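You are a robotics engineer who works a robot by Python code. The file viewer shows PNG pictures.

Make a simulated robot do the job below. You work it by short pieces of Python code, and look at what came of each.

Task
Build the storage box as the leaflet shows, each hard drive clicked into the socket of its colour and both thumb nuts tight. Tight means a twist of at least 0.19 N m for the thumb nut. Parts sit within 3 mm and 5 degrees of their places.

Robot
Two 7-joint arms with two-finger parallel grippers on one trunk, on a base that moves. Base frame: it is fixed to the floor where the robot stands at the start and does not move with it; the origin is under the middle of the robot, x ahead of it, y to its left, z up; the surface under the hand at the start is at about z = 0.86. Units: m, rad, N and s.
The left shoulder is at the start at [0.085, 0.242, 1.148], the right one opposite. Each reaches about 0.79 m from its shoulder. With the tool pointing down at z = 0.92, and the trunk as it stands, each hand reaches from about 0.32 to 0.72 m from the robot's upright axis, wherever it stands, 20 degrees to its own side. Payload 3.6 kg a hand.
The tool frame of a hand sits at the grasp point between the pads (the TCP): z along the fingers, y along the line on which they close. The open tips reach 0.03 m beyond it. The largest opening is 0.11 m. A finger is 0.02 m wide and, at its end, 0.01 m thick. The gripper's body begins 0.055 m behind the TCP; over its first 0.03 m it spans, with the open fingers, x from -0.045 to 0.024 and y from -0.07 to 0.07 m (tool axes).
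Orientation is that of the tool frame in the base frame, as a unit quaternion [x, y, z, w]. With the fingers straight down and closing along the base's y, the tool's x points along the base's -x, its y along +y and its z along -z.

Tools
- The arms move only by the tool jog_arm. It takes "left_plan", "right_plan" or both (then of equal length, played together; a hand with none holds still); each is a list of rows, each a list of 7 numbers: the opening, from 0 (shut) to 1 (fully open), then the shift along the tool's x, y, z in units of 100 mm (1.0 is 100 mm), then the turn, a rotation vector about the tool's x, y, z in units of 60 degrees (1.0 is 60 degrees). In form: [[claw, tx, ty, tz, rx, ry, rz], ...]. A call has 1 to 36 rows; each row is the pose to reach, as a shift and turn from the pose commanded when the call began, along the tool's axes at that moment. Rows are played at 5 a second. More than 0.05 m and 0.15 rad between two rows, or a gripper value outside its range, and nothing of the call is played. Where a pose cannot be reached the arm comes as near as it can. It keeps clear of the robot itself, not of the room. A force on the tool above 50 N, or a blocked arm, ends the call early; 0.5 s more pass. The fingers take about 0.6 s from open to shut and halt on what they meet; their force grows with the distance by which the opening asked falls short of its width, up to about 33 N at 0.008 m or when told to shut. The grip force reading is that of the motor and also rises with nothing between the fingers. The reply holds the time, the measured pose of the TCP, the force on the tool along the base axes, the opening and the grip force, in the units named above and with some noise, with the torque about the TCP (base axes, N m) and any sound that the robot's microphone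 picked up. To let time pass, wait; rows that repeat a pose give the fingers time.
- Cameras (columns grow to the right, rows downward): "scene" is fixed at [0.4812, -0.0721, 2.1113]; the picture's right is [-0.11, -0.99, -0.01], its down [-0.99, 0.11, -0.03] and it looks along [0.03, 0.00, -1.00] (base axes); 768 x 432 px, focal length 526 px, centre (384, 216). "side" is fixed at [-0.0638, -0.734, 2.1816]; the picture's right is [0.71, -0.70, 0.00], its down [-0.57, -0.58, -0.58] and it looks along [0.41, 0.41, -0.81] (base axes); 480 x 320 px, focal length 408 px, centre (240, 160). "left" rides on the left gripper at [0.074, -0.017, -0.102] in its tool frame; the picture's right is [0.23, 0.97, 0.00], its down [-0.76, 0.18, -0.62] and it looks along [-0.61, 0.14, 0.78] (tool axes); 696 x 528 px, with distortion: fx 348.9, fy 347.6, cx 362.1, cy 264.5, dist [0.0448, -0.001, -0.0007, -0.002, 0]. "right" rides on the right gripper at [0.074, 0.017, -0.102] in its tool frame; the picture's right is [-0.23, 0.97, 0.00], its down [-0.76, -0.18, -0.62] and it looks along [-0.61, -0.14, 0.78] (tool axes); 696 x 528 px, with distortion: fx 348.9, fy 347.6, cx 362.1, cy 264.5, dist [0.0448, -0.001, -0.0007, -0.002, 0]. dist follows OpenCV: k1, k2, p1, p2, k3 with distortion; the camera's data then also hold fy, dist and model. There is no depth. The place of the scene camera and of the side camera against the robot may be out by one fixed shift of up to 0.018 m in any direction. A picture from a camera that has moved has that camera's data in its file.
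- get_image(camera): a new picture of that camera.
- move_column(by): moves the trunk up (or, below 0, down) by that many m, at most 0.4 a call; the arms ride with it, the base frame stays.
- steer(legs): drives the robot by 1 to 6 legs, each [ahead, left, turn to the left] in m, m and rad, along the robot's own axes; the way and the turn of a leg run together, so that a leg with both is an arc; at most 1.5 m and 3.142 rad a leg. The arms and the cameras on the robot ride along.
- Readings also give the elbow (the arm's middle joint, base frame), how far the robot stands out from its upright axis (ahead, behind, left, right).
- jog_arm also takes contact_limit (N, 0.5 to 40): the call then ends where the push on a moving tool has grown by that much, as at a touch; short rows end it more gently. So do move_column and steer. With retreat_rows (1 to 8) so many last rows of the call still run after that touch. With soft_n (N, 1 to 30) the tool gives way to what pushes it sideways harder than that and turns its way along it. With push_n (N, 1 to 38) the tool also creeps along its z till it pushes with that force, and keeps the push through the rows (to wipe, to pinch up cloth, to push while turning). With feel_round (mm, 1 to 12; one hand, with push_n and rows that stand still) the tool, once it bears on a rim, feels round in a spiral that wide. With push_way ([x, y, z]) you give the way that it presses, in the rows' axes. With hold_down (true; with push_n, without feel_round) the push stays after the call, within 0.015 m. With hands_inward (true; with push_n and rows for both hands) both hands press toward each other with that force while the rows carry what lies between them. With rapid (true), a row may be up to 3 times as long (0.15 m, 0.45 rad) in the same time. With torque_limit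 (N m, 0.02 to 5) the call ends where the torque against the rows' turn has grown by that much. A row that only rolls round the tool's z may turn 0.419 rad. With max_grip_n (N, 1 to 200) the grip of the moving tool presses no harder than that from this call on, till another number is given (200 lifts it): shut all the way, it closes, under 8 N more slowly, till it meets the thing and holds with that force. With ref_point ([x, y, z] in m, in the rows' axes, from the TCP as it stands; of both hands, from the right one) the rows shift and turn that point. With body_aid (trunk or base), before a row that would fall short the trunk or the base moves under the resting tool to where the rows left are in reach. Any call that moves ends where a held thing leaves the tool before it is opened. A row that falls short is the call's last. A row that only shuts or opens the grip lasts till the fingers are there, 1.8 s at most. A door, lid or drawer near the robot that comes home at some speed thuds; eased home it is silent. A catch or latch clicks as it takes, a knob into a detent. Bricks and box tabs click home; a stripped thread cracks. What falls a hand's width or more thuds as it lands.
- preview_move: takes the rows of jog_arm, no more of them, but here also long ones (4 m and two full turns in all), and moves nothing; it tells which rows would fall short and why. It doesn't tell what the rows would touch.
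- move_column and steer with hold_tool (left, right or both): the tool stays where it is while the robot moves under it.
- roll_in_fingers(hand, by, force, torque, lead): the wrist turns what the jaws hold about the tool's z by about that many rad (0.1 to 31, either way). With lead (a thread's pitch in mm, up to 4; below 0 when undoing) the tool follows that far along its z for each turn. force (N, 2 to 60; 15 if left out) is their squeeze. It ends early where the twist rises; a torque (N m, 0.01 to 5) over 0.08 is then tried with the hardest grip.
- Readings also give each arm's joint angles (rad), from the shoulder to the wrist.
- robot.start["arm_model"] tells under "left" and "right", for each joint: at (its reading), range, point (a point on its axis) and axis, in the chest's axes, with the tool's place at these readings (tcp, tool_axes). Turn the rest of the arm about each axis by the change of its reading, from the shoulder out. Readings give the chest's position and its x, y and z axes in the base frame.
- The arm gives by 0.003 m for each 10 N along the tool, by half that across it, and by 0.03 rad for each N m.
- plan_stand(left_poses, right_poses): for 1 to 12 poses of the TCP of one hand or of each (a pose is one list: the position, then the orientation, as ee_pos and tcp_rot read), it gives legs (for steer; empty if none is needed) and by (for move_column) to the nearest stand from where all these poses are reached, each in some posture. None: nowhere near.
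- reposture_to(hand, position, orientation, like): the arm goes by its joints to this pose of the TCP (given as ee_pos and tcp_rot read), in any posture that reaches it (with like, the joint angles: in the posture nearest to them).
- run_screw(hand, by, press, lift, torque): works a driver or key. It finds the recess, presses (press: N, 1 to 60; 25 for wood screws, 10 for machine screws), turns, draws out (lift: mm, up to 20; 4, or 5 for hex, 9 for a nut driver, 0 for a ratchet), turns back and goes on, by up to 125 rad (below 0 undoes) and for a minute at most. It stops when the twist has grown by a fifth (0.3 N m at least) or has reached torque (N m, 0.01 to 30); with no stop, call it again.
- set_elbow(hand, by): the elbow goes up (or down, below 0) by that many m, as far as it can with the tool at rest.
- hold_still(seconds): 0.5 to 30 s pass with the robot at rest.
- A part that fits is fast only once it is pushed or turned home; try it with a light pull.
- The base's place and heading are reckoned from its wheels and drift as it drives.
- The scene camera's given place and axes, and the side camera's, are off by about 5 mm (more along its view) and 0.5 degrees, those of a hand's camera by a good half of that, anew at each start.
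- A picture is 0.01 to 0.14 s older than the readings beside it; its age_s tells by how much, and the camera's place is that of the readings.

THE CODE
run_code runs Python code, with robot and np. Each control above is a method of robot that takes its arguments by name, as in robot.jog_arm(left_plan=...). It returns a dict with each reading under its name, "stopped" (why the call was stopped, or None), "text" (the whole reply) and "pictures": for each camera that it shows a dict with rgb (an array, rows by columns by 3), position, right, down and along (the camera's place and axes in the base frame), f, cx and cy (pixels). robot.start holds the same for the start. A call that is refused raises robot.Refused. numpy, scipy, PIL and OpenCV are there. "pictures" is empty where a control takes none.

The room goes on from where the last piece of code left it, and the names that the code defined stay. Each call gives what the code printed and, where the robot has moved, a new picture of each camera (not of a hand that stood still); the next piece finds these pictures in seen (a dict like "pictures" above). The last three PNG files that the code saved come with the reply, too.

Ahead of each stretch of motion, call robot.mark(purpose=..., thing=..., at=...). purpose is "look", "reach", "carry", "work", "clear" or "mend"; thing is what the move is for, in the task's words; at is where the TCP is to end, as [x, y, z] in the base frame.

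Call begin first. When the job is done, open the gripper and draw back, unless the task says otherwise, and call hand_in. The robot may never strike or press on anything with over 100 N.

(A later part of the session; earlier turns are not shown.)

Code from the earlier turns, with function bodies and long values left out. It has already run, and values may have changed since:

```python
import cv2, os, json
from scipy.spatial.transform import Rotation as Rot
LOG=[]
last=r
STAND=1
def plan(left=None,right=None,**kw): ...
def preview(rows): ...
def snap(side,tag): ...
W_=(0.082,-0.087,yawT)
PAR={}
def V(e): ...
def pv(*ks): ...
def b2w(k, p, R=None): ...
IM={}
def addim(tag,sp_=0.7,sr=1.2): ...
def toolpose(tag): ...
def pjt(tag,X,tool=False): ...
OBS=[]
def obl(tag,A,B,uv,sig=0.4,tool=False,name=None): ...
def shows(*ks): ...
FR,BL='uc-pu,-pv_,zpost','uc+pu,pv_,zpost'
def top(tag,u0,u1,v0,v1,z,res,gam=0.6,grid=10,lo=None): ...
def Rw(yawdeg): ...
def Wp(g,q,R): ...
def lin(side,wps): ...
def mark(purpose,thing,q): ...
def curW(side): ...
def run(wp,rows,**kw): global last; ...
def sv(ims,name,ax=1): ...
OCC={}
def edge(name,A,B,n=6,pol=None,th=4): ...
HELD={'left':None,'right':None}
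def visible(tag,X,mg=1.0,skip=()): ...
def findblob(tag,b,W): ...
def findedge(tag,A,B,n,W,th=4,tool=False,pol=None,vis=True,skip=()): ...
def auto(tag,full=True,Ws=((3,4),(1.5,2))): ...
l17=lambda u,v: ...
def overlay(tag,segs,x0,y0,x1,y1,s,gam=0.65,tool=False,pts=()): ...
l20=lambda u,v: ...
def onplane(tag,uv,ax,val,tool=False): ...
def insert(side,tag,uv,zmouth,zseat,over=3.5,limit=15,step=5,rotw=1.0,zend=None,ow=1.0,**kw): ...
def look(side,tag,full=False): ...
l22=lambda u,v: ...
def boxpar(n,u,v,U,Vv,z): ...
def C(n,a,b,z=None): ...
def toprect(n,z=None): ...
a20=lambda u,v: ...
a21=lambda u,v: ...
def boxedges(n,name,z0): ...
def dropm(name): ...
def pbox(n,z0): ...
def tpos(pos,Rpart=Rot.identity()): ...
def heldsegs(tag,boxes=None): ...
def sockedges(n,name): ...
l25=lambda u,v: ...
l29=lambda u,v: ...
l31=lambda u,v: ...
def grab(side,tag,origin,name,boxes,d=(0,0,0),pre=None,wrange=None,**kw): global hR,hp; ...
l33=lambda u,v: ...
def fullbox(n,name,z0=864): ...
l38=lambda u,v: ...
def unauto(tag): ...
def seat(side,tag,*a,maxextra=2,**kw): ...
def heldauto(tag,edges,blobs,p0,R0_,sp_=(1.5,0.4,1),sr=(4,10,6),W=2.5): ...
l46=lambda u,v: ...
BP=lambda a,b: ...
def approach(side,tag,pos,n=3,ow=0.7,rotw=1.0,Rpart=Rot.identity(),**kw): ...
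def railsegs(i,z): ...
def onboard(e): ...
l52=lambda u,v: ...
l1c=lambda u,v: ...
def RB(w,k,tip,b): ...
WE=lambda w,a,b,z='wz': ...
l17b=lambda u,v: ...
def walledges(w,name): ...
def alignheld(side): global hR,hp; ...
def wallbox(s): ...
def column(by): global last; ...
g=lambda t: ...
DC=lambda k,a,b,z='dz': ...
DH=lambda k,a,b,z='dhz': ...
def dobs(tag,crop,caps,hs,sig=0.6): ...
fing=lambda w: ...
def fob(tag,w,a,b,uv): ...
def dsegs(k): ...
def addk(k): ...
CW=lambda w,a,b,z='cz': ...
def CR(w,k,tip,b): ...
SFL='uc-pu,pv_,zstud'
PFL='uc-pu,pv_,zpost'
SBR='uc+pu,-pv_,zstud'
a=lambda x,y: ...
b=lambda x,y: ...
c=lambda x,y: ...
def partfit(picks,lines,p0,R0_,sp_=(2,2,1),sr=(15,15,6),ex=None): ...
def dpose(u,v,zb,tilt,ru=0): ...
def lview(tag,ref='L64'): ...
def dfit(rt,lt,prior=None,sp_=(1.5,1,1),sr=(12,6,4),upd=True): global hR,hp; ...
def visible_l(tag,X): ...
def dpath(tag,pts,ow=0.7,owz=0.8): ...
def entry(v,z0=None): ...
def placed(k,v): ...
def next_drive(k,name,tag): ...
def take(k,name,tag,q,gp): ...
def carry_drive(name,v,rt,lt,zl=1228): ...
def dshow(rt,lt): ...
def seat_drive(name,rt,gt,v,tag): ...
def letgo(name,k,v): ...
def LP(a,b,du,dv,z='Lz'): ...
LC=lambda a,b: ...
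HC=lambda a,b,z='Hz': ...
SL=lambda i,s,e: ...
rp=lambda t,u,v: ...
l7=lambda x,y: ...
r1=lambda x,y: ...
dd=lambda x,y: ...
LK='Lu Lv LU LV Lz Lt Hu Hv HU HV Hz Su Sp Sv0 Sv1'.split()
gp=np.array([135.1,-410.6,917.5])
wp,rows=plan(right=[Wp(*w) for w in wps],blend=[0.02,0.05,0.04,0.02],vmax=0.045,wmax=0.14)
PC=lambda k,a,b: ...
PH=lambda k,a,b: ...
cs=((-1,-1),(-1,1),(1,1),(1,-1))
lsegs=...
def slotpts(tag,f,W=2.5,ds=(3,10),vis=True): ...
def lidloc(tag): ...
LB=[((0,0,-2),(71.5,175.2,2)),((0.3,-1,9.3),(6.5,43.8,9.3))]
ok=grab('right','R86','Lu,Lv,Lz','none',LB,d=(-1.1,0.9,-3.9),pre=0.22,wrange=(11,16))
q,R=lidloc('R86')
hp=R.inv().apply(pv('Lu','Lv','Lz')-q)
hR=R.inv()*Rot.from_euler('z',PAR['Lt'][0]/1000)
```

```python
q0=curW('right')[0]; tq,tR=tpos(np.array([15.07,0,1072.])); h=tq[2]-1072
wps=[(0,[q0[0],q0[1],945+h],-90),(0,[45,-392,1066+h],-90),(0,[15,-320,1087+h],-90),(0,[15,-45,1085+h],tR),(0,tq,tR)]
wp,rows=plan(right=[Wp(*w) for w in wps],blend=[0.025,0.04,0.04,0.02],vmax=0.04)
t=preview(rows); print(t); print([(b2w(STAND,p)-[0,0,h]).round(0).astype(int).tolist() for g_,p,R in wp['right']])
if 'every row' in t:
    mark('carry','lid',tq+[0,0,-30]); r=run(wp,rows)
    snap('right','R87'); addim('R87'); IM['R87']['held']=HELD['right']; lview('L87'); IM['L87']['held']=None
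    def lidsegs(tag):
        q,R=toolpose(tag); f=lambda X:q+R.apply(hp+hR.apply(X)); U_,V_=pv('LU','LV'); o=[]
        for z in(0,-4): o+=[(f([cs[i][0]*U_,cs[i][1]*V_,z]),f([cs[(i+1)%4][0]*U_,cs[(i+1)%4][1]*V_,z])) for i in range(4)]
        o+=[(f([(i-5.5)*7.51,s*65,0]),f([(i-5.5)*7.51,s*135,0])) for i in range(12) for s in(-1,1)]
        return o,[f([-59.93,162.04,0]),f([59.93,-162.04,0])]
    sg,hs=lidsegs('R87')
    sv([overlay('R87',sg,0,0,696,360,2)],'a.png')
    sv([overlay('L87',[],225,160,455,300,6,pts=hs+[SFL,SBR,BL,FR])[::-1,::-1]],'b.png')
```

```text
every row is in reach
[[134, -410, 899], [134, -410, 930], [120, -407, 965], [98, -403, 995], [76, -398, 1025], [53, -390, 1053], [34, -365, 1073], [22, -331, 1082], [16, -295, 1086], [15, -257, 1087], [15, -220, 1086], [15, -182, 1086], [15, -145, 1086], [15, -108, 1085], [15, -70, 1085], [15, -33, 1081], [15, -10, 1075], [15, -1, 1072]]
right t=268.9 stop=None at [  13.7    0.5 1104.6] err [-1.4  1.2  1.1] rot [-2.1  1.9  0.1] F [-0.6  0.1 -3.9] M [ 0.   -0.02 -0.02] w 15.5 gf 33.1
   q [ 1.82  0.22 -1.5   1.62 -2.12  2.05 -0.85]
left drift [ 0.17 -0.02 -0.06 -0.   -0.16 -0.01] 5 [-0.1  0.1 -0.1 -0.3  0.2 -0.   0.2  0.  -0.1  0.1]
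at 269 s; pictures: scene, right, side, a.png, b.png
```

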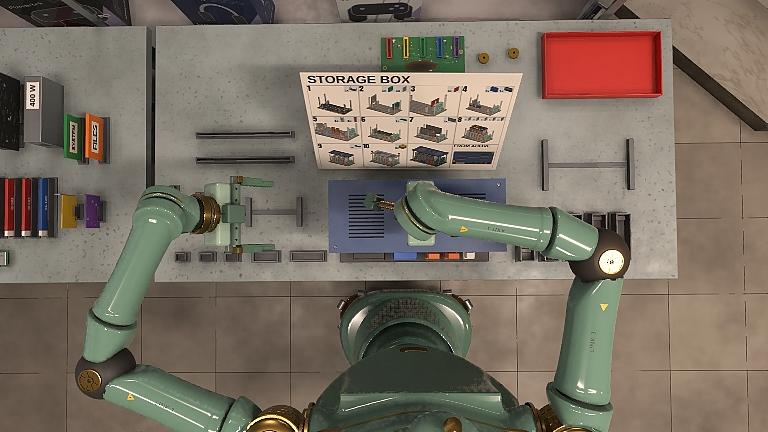

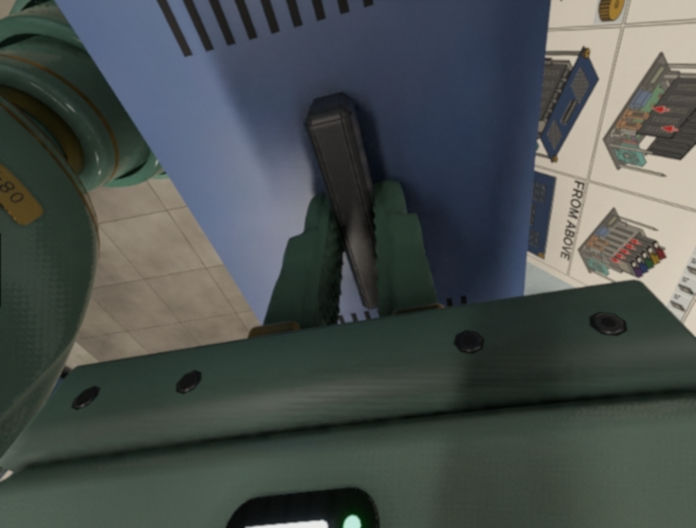

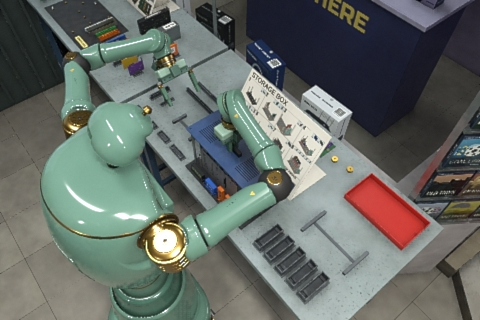

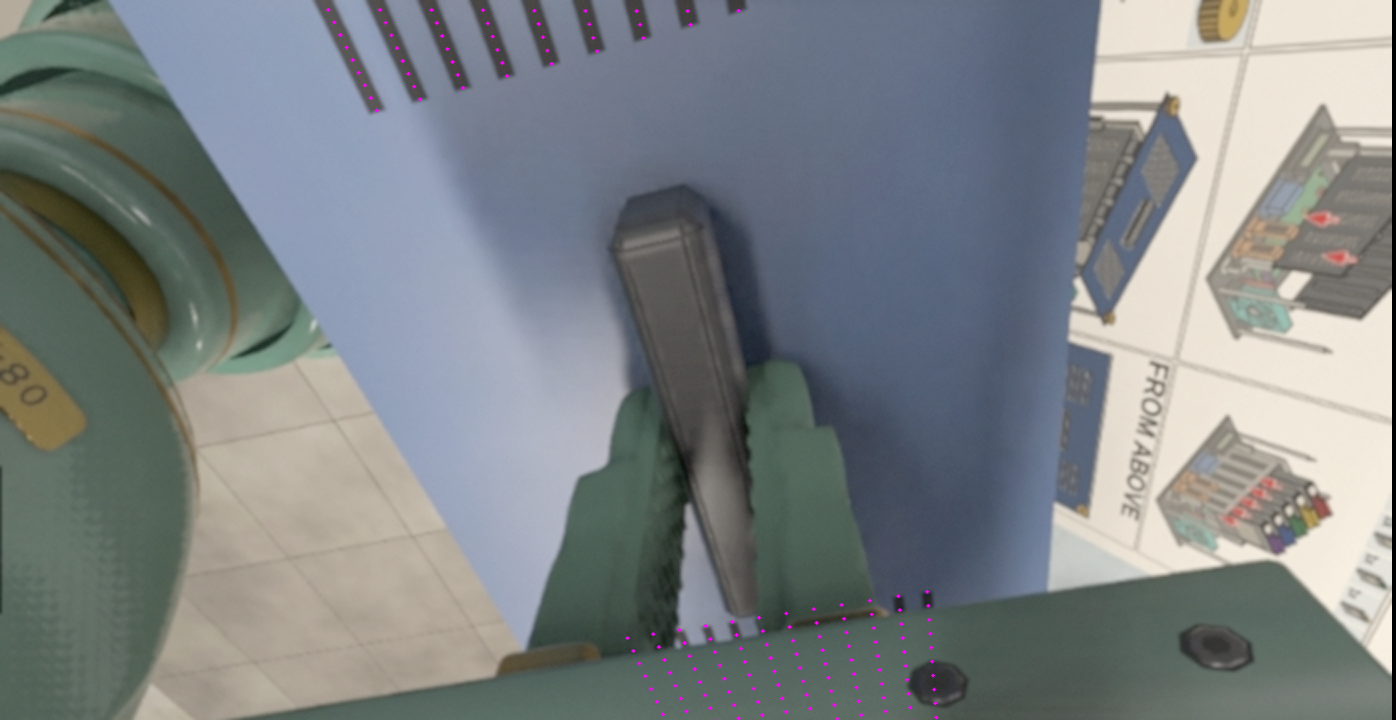

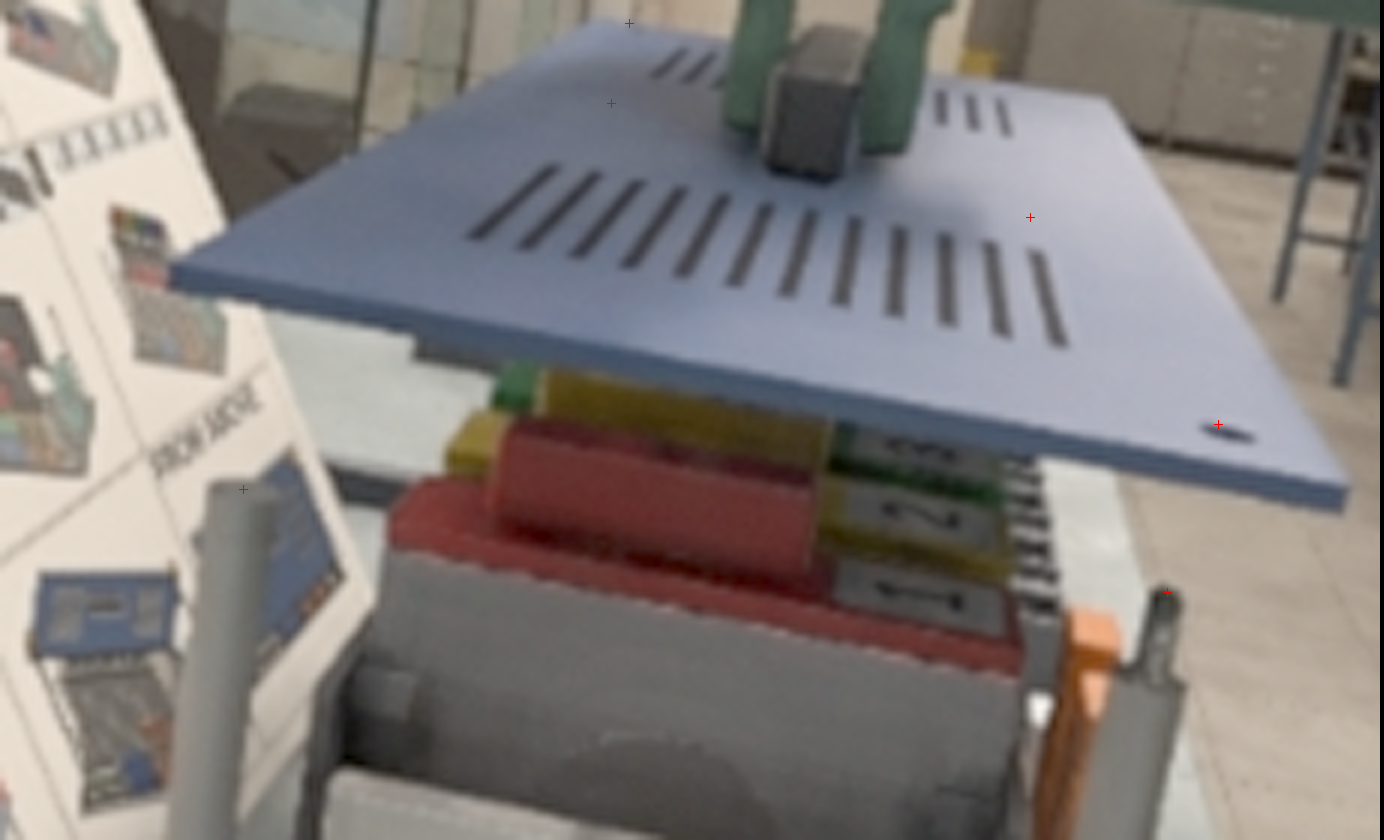

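```python
def zoom(tag,X,r=12,s=14,gam=0.7):
    uv=pjt(tag,V(X) if isinstance(X,str) else X)[0]; x0,y0=int(round(uv[0]))-r,int(round(uv[1]))-r
    im=overlay(tag,[],x0,y0,x0+2*r,y0+2*r,s,gam=gam,pts=[X]); print(X if isinstance(X,str) else '',(x0,y0,s),((uv-[x0,y0]+0.5)*s-0.5).round(0)); return im
row=lambda ims:np.concatenate([np.pad(i,((0,4),(0,4),(0,0))) for i in ims],1)
sv([row([zoom(t,X) for X in(SBR,FR,SFL,BL)]) for t in('L83','L75','L67')],'a.png',ax=0)
```

```text
uc+pu,-pv_,zstud (341, 270, 14) [173. 177.]
uc-pu,-pv_,zpost (271, 251, 14) [176. 176.]
uc-pu,pv_,zstud (249, 188, 14) [171. 180.]
uc+pu,pv_,zpost (403, 206, 14) [170. 169.]
uc+pu,-pv_,zstud (341, 270, 14) [170. 178.]
uc-pu,-pv_,zpost (271, 251, 14) [172. 176.]
uc-pu,pv_,zstud (248, 188, 14) [178. 181.]
uc+pu,pv_,zpost (402, 206, 14) [178. 170.]
uc+pu,-pv_,zstud (341, 270, 14) [172. 177.]
uc-pu,-pv_,zpost (271, 251, 14) [175. 176.]
uc-pu,pv_,zstud (249, 188, 14) [170. 181.]
uc+pu,pv_,zpost (403, 206, 14) [168. 170.]
at 269 s; pictures: a.png
```

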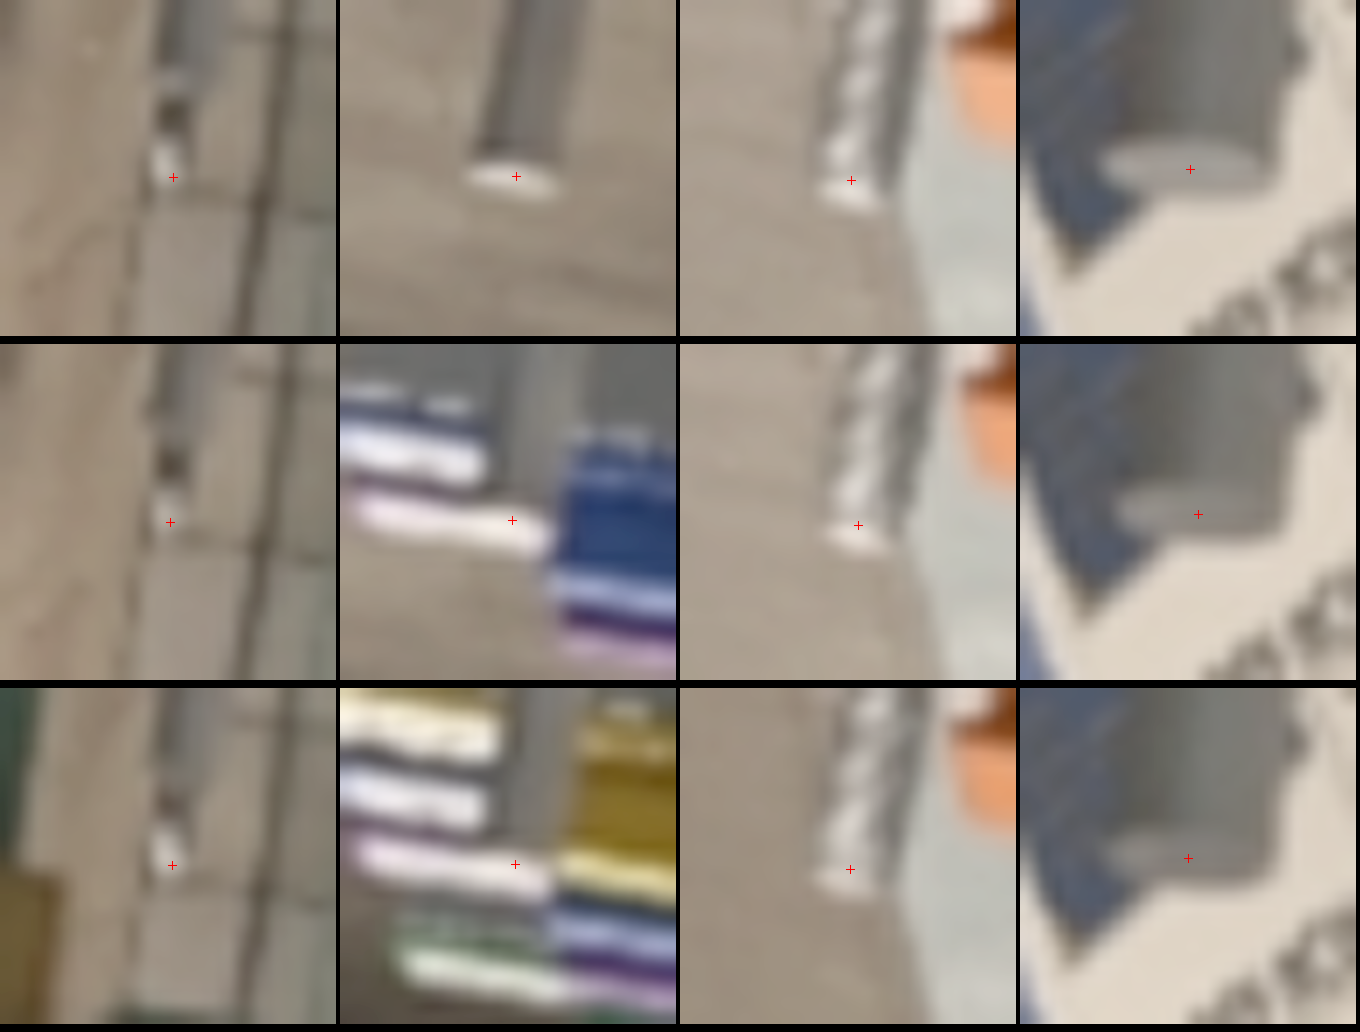

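```python
def lavg(tag,n=3):
    IM[tag]['rgb']=np.mean([IM[tag]['rgb'].astype(float)]+[robot.get_image(camera='left')['pictures']['left']['rgb'].astype(float) for _ in range(n)],0).round().astype(np.uint8)
def darkblob(tag,X,r=6):
    uv=pjt(tag,X)[0]; g=IM[tag]['rgb'].astype(float).mean(2)
    for _ in range(3):
        x0,y0=np.round(uv).astype(int); yy,xx=np.mgrid[y0-3:y0+4,x0-r-1:x0+r+2]; p=g[yy,xx]; w=np.maximum(np.median(p)*0.85-p,0); uv=np.array([(w*xx).sum(),(w*yy).sum()])/w.sum()
    return uv
def lidfit(rt,lt,hole=True):
    q,R=toolpose(rt); pr,Rr=q+R.apply(hp),R*hR; p0,R0p=pr,Rr; U_,V_=pv('LU','LV')
    for W in(3.5,1.6,1.6):
        f=lambda X:p0+R0p.apply(np.array(X,float)); ln=[]; pk=[]
        for A,B,uv in slotpts(lt,f,W=3.0,ds=(8,25,45,62),vis=False):
            if A[0]==B[0] and A[1]>0: ln.append((lt,A,B,uv))
        ns=len(ln)
        for A,B,n in[((U_,-170,0),(U_,170,0),14),((-U_,-170,0),(-U_,170,0),14),((-U_+3,V_,0),(U_-3,V_,0),10),((-U_+5,-V_,0),(-30,-V_,0),3)]:
            for o in findedge(lt,list(f(A)),list(f(B)),n,W if abs(A[1])<172 else min(W,2),vis=False): ln.append((lt,A,B,o['uv']))
        if hole: pk.append((lt,(-59.93,162.04,0),darkblob(lt,f((-59.93,162.04,0)))))
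        p0,R0p,_=partfit(pk*4,ln,pr,Rr,(1.3,1.0,1.3),(2.5,2.5,2.5),verbose=False)
    f=lambda X:p0+R0p.apply(np.array(X,float))
    res=[]
    for tag,A_,B_,uv in ln:
        pp=pjt(tag,f(np.array(A_)+np.linspace(0,1,200)[:,None]*(np.array(B_)-A_))); i=min(np.argmin(np.linalg.norm(pp-uv,axis=1)),198); d=pp[i+1]-pp[i]; d/=np.linalg.norm(d); e_=uv-pp[i]; res.append(d[0]*e_[1]-d[1]*e_[0])
    print('slots',ns,np.round(res[:ns],1),'\nedges',np.round(res[ns:],1), 'hole',[(uv-pjt(lt,f(X))[0]).round(2) for _,X,uv in pk])
    print('prior',pr.round(2),(Rr.as_rotvec()*1000).round(1),'fit',p0.round(2),(R0p.as_rotvec()*1000).round(1))
    print('FL hole-stud',(f((-59.93,162.04,0))-V(SFL)).round(2),'BR',(f((59.93,-162.04,0))-V(SBR)).round(2))
    return p0,R0p
lavg('L87'); p_,R_=lidfit('R87','L87'); print(curW('right')[0])
f=lambda X:p_+R_.apply(np.array(X,float)); U_,V_=pv('LU','LV')
sv([overlay('L87',[(f([cs[i][0]*U_,cs[i][1]*V_,z]),f([cs[(i+1)%4][0]*U_,cs[(i+1)%4][1]*V_,z])) for i in range(4) for z in(0,)]+[(f([-U_,V_,-3.5]),f([U_,V_,-3.5]))],225,160,455,300,6,pts=[f((-59.93,162.04,0))]+[f(((i-5.5)*7.51,v,0)) for i in range(12) for v in(65,135,-65,-135)])[::-1,::-1]],'b.png')
```

```text
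slots 48 [ 0.   0.   0.  -0.2  0.1  0.1 -0.   0.1  0.   0.1  0.   0.   0.   0.  -0.  -0.1  0.1  0.  -0.1 -0.1 -0.  -0.  -0.  -0.   0.  -0.   0.   0.   0.   0.  -0.
 -0.   0.  -0.   0.1  0.  -0.  -0.   0.   0.  -0.  -0.  -0.   0.1 -0.  -0.  -0.  -0. ] 
edges [ 0.1 -0.2  0.2  0.1 -0.3 -0.1 -0.2  0.2  0.2  0.9  0.2  0.2 -0.1  0.1 -0.  -0.1 -0.2 -0.1  0.1 -0.1 -0.  -0.1 -0.1 -0.2 -0.3 -0.3 -0.3  0.   0.  -0.  -0.
 -0.  -0.1 -0.1 -0.1 -0.1 -0.1 -0.3 -0.2 -0.1] hole [array([ 0.12, -0.13])]
prior [  13.64    1.09 1073.06] [-2.1  1.9  0.1] fit [  12.45    2.7  1072.66] [-2.5  1.8 -0.5]
FL hole-stud [-2.47  2.66 22.41] BR [-2.89  2.74 23.  ]
[  15.088    -0.628  1103.5453]
at 269 s; pictures: b.png
```

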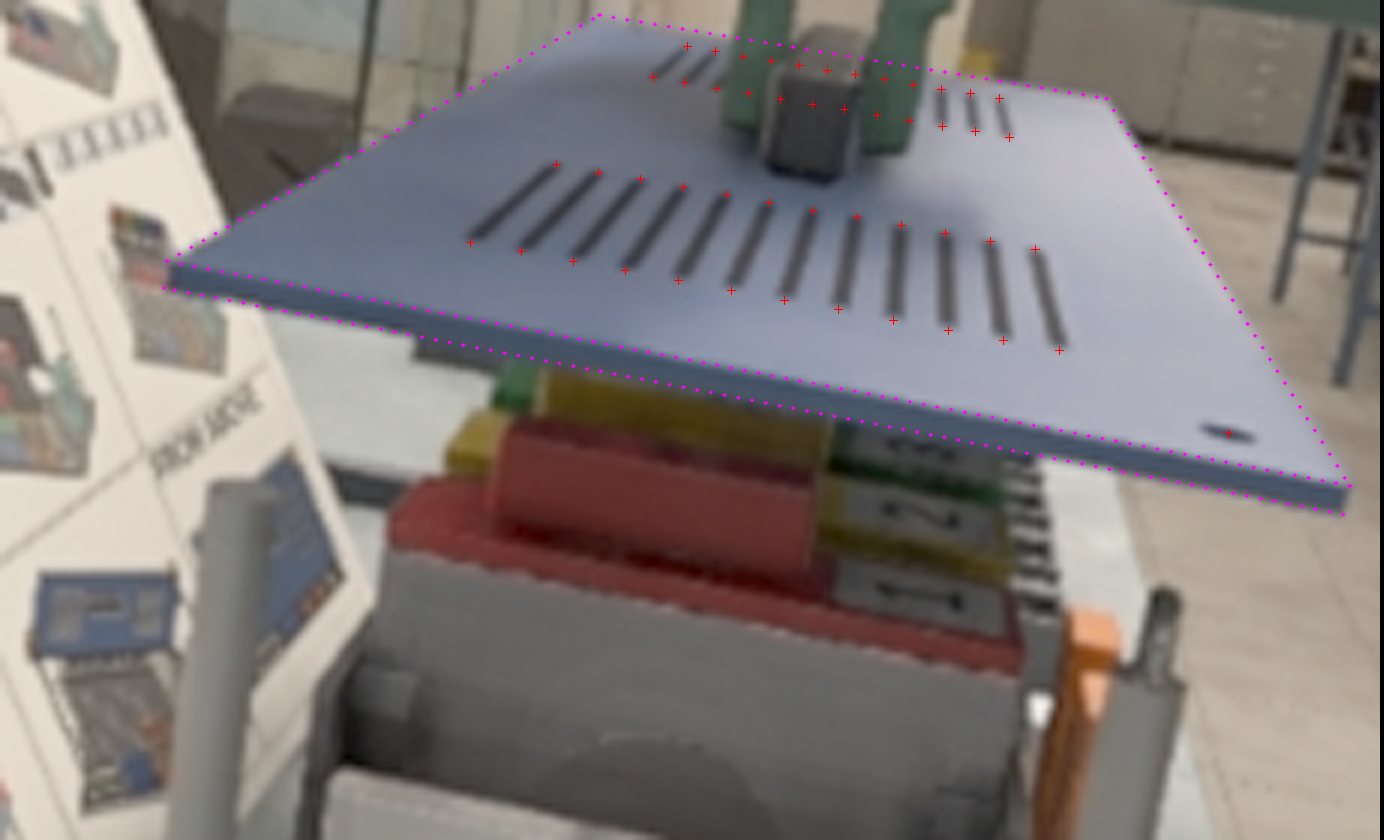

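```python
def fixed(tag,cam_,n=5):
    ref={'scene':'S','side':'D'}[cam_]
    im=np.mean([robot.get_image(camera=cam_)['pictures'][cam_]['rgb'].astype(float) for _ in range(n)],0).round().astype(np.uint8)
    IM[tag]=dict(IM[ref],rgb=im)
    for i in range(6): PAR[f'im{tag}_{i}']=[PAR[f'im{ref}_{i}'][0]]*2+[0.3]
fixed('S87','scene')
sc=[e for e in LOG if e.get('pictures')]
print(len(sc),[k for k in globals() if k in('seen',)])
sv([row([zoom('S',X,8,20) for X in(SBR,FR,SFL,BL)]),row([zoom('S87',f(X),8,20) for X in((59.93,-162.04,0),(-U_,-V_,0),(-59.93,162.04,0),(U_,V_,0))]),row([zoom('S87',f(X),8,20) for X in((U_,-V_,0),(-41.3,-135,0),(-U_,V_,0),(-41.3,135,0))])],'a.png',ax=0)
print([(o['name'],round(o['res'],2)) for o in OBS if o['tag']=='S' and ('zpost' in o['name'] or 'zstud' in o['name'])])
```

```text
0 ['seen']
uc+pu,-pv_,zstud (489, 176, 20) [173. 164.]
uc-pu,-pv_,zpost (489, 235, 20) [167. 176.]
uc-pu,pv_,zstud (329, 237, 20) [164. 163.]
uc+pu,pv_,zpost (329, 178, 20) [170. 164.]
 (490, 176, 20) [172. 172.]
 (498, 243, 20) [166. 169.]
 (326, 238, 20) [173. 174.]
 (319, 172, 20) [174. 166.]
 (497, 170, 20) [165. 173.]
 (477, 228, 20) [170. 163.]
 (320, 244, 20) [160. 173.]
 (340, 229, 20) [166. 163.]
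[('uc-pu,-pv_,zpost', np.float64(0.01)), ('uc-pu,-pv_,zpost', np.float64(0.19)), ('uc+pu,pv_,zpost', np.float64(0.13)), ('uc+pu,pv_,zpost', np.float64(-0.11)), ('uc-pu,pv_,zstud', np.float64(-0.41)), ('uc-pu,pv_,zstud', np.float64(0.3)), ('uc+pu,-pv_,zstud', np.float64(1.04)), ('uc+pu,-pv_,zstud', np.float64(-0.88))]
at 269 s; pictures: a.png
```

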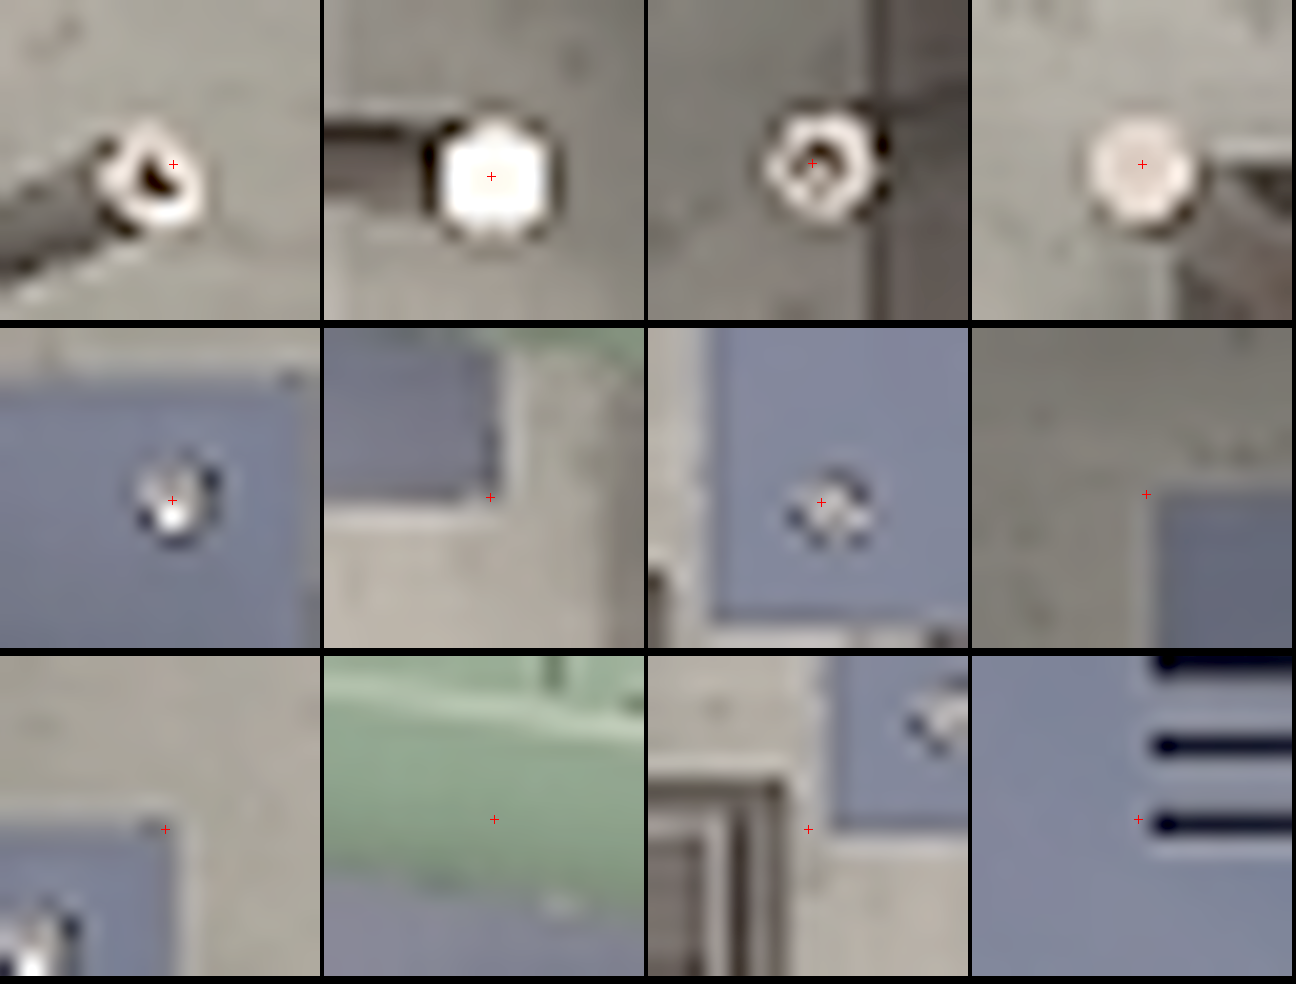

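```python
qc,Rc=curW('right'); Rn=Rot.from_rotvec([0.001,-0.001,0.0002])*Rc
r=run(*lin('right',[Wp(0.0,qc+[1.2,-0.4,-5.5],Rn),Wp(0.0,qc+[1.7,-0.55,-11.5],Rn),Wp(0.0,qc+[1.7,-0.55,-15],Rn)]))
snap('right','R88'); addim('R88'); IM['R88']['held']=HELD['right']; lview('L88'); IM['L88']['held']=None; lavg('L88')
p_,R_=lidfit('R88','L88'); print(curW('right')[0])
fixed('S88','scene')
def sfit(tag,p0,R0p):
    for W in(1.5,1.2):
        f=lambda X:p0+R0p.apply(np.array(X,float)); ln=[]
        for A,B,n in[((-65,V_,0),(65,V_,0),16),((-65,-V_,0),(65,-V_,0),16),((U_,-170,0),(U_,170,0),24),((-U_,-170,0),(-U_,170,0),24)]:
            for o in findedge(tag,list(f(A)),list(f(B)),n,W,vis=False,th=6): ln.append((tag,A,B,o['uv']))
        p0,R0p,_=partfit([],ln,p0,R0p,(3,3,0.3),(0.5,0.5,5),verbose=False)
    print('scene fit',len(ln),p0.round(2),(R0p.as_rotvec()*1000).round(1)); return p0,R0p
sfit('S88',p_-[0,1.3,0.3],R_)
f=lambda X:p_+R_.apply(np.array(X,float))
sv([overlay('L88',[],225,160,455,300,6,pts=[f((-59.93,162.04,0)),SFL])[::-1,::-1]],'b.png')
sv([row([zoom('S88',f(X),8,20) for X in((59.93,-162.04,0),(-U_,-V_,0),(-59.93,162.04,0),(U_,V_,0))])],'a.png')
```

```text
right t=269.8 stop=None at [  16.8   -0.8 1089.6] err [0.1 0.3 1. ] rot [-1.2  2.3  0.5] F [ 0.6 -1.1 -3.3] M [-0.03 -0.02  0.01] w 15.5 gf 33.1
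   q [ 1.79  0.23 -1.52  1.63 -2.14  2.02 -0.84]
left drift [ 0.1  -0.02 -0.3  -0.05 -0.25 -0.07] 6 [-0.2  0.1  0.5 -1.3 -0.6 -0.5  0.5  0.3 -0.1  0.4  0.   0.4]
slots 48 [ 0.1  0.1  0.  -0.1  0.3  0.2  0.1 -0.   0.1  0.2  0.2  0.1  0.1  0.   0.  -0.  -0.1  0.1  0.  -0.  -0.1 -0.   0.1  0.  -0.   0.   0.1  0.1 -0.1  0.   0.1
  0.1 -0.1 -0.   0.   0.  -0.1 -0.  -0.   0.  -0.1 -0.1 -0.1 -0.  -0.1 -0.1 -0.1 -0. ] 
edges [-0.3 -0.  -0.2 -0.   0.   0.2  1.5 -0.2 -0.  -0.2  0.1  0.2 -0.2 -0.1  0.1 -0.1 -0.1 -0.  -0.  -0.1 -0.  -0.1 -0.1 -0.1 -0.1 -0.1 -0.1 -0.2 -0.1 -0.  -0.1
 -0.   0.   0.   0.1  0.1  0.1  0.1  1.3 -0.3 -0.4] hole [array([-0.05, -0.11])]
prior [  16.79   -0.21 1058.03] [-0.2  1.3  0.7] fit [  16.08    0.34 1057.57] [-1.2  0.9  0.4]
FL hole-stud [1.   0.24 7.48] BR [0.89 0.45 7.76]
[  16.788    -1.178  1088.5453]
scene fit 70 [  15.75   -1.12 1057.58] [-1.2  0.8  0.9]
 (490, 175, 20) [164. 168.]
 (497, 241, 20) [177. 165.]
 (328, 236, 20) [174. 175.]
 (321, 171, 20) [175. 166.]
at 270 s; pictures: scene, right, side, b.png, a.png
```

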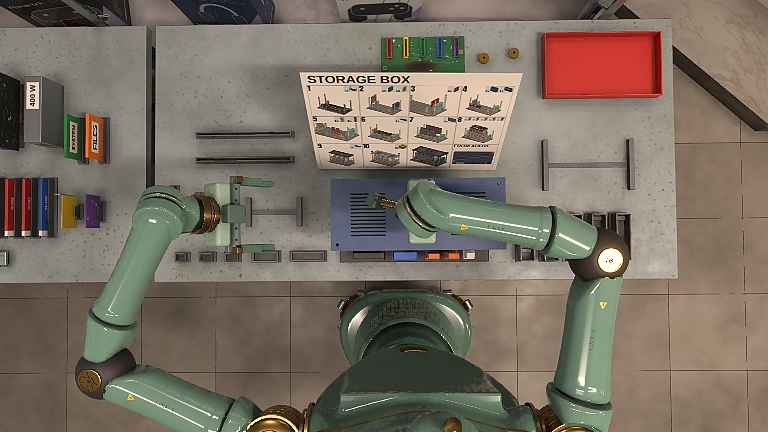

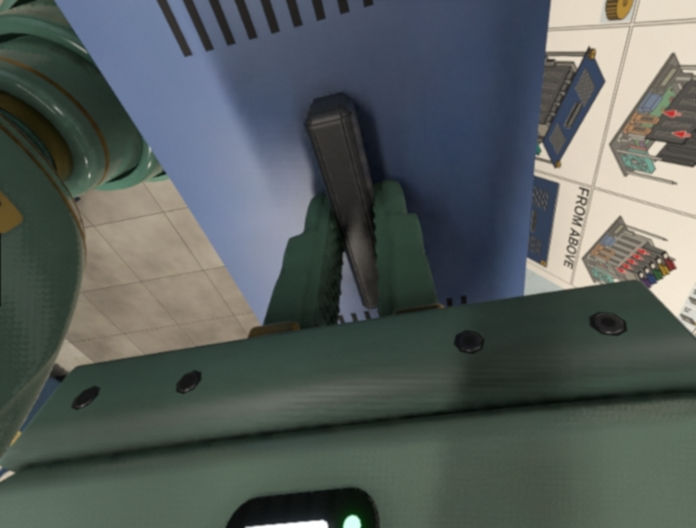

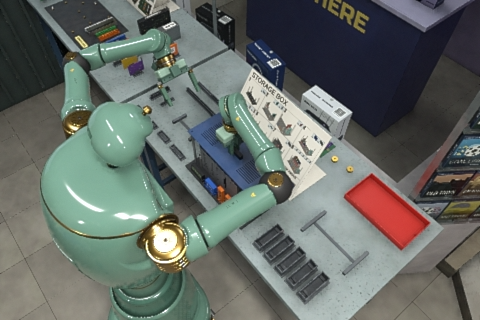

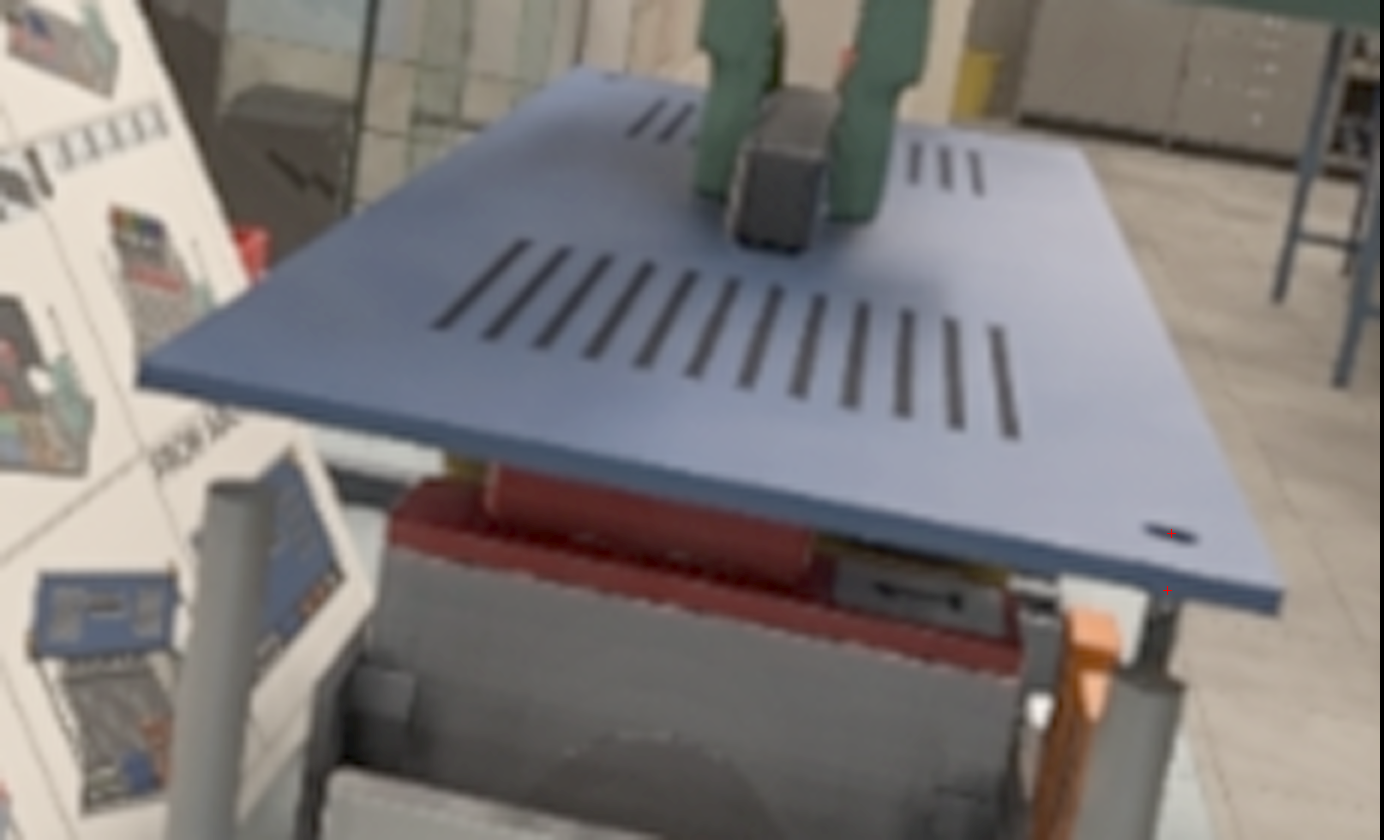

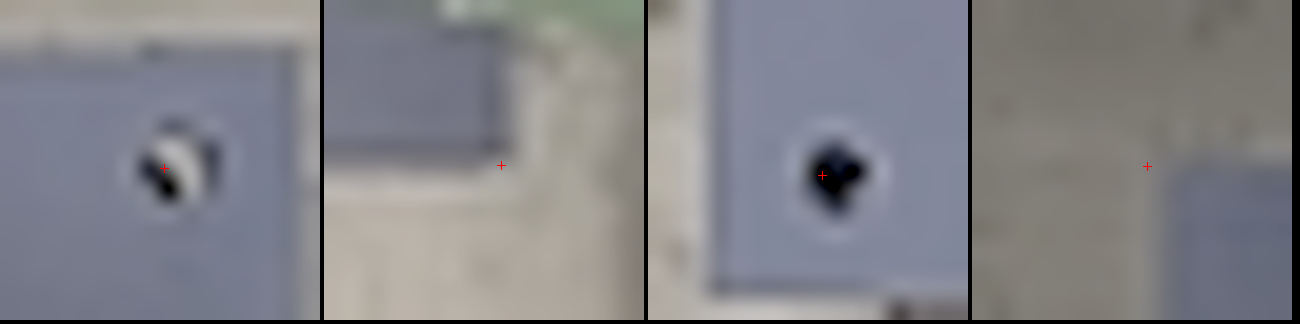

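```python
qc,Rc=curW('right')
r=run(*lin('right',[Wp(0.0,qc+[-0.8,0.45,-d],Rc) for d in(1.0,2.5,4,5.5,7.5,10,12.5,14.5,16,17.5)]),contact_limit=7)
snap('right','R89'); addim('R89'); IM['R89']['held']=HELD['right']; lview('L89'); IM['L89']['held']=None; lavg('L89')
fixed('S89','scene')
sv([overlay('L89',[],225,160,455,300,6,pts=[SFL,SBR,PFL,BL])[::-1,::-1]],'b.png')
sv([row([zoom('S89',X,8,20) for X in(SBR,SFL)])],'a.png')
```

```text
right t=272.6 stop=stopped in row 10 (right hand): the force on the tool changed by as much as was asked; the commanded pose now lies on the row's line, as far along as the tool got at [  15.8    0.2 1074.9] err [-0.2  0.9  3.8] rot [-0.4  0.4 -1.5] F [-2.4 -0.8 -1.2] M [ 0.06 -0.04 -0.03] w 15.5 gf 32.9
   q [ 1.74  0.23 -1.5   1.63 -2.19  2.02 -0.84]
  >> ["stopped in row 10 (right hand): the force on the tool changed by as much as was asked; the commanded pose now lies on the row's line, as far along as the tool got"]
left drift [-0.14 -0.06  0.03 -0.13 -0.14 -0.05] 4 [-0.4 -0.6  1.5  0.2 -0.2  0.1 -0.1  0.3]
uc+pu,-pv_,zstud (489, 176, 20) [173. 164.]
uc-pu,pv_,zstud (329, 237, 20) [164. 163.]
at 273 s; pictures: scene, right, side, b.png, a.png
```

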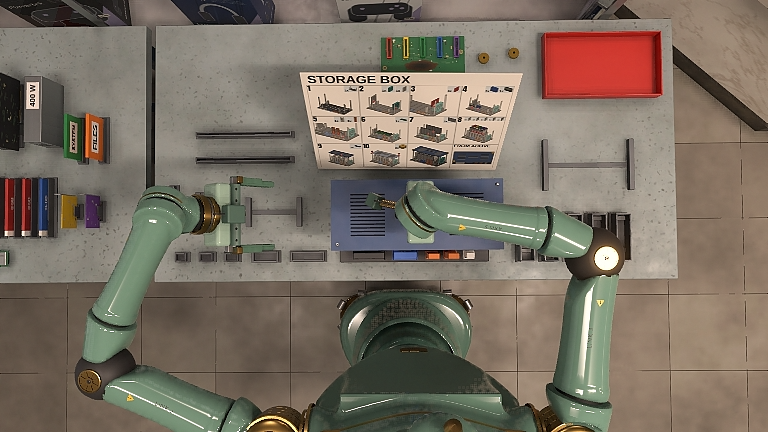

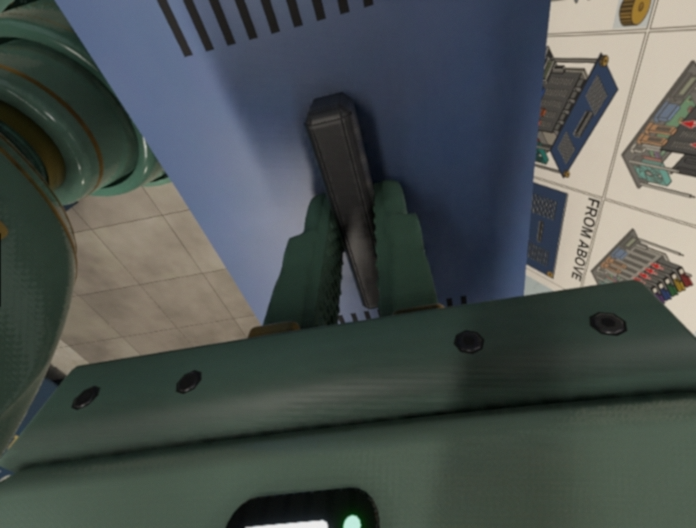

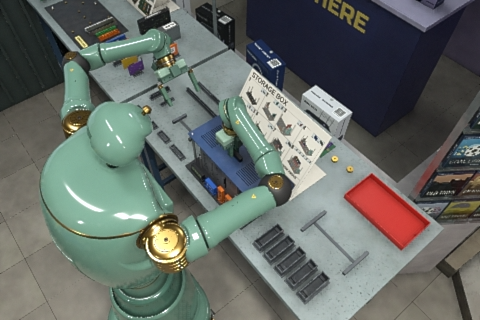

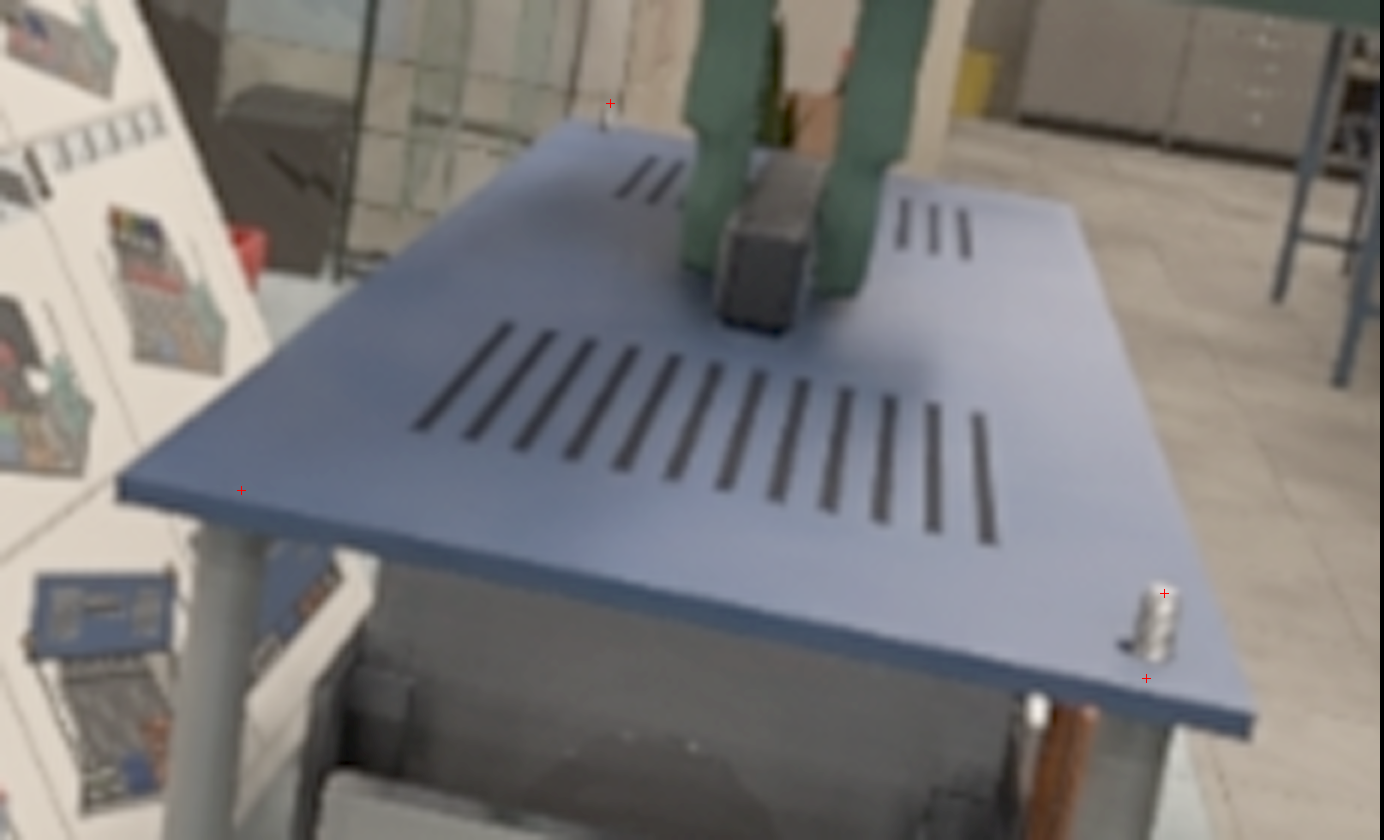

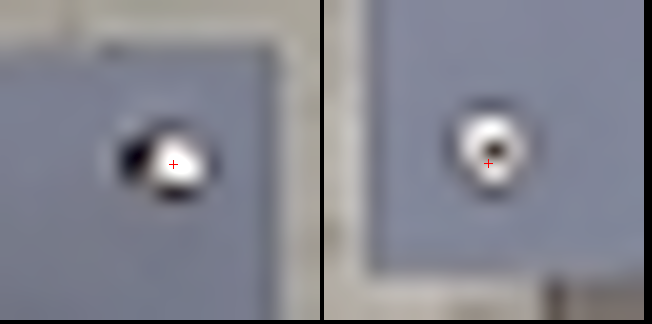

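```python
print(last['text'])
print(W_, b2w(STAND,np.array([0.082,-0.086,0.])))
sv([top('S89',340,440,-290,-110,874,0.15,gam=0.8)],'a.png')
fixed('D89','side'); sv([top('D89',340,440,-290,-110,874,0.15,gam=0.8)],'b.png')
```

```text
time_s: 272.6
left_ee_pos: [0.5563, 0.1656, 1.1063]
left_tcp_rot: [0.697, 0.629, -0.255, 0.231]
left_wrist_force: [-0.2, 0.0, -0.2]
left_moment: [0.01, 0.02, 0.03]
left_width: 0.1099
left_gripper_force: 0.1
left_joint angles: [1.546, 1.281, -1.316, 1.778, 2.662, -1.625, -0.614]
left_elbow: [0.3146, 0.4249, 1.2166]
right_ee_pos: [0.5239, -0.1384, 1.0738]
right_tcp_rot: [0.744, 0.668, -0.001, -0.001]
right_wrist_force: [-2.5, -0.5, -1.2]
right_moment: [0.06, -0.05, -0.03]
right_width: 0.0155
right_gripper_force: 32.9
right_joint angles: [1.735, 0.227, -1.504, 1.632, -2.189, 2.021, -0.838]
right_elbow: [0.4174, -0.4081, 1.2438]
right joints allow a turn about the tool's z of: [4.189, -2.269]
trunk travel left (down, up): [-0.34, 0.423]
robot x, y, heading: [0.0819, -0.0855, -0.11]
stands out: [0.514, 0.32, 0.599, 0.34]
chest position: [0.1236, -0.0901, 1.2262]
chest axes: [[0.9874, -0.109, -0.1144], [0.1097, 0.994, -0.0001], [0.1137, -0.0125, 0.9934]]
stopped in row 10 (right hand): the force on the tool changed by as much as was asked; the commanded pose now lies on the row's line, as far along as the tool got
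(0.082, -0.087, np.float64(-0.10592118506718066)) [-429.5205    5.7339    0.    ]
at 273 s; pictures: a.png, b.png
```

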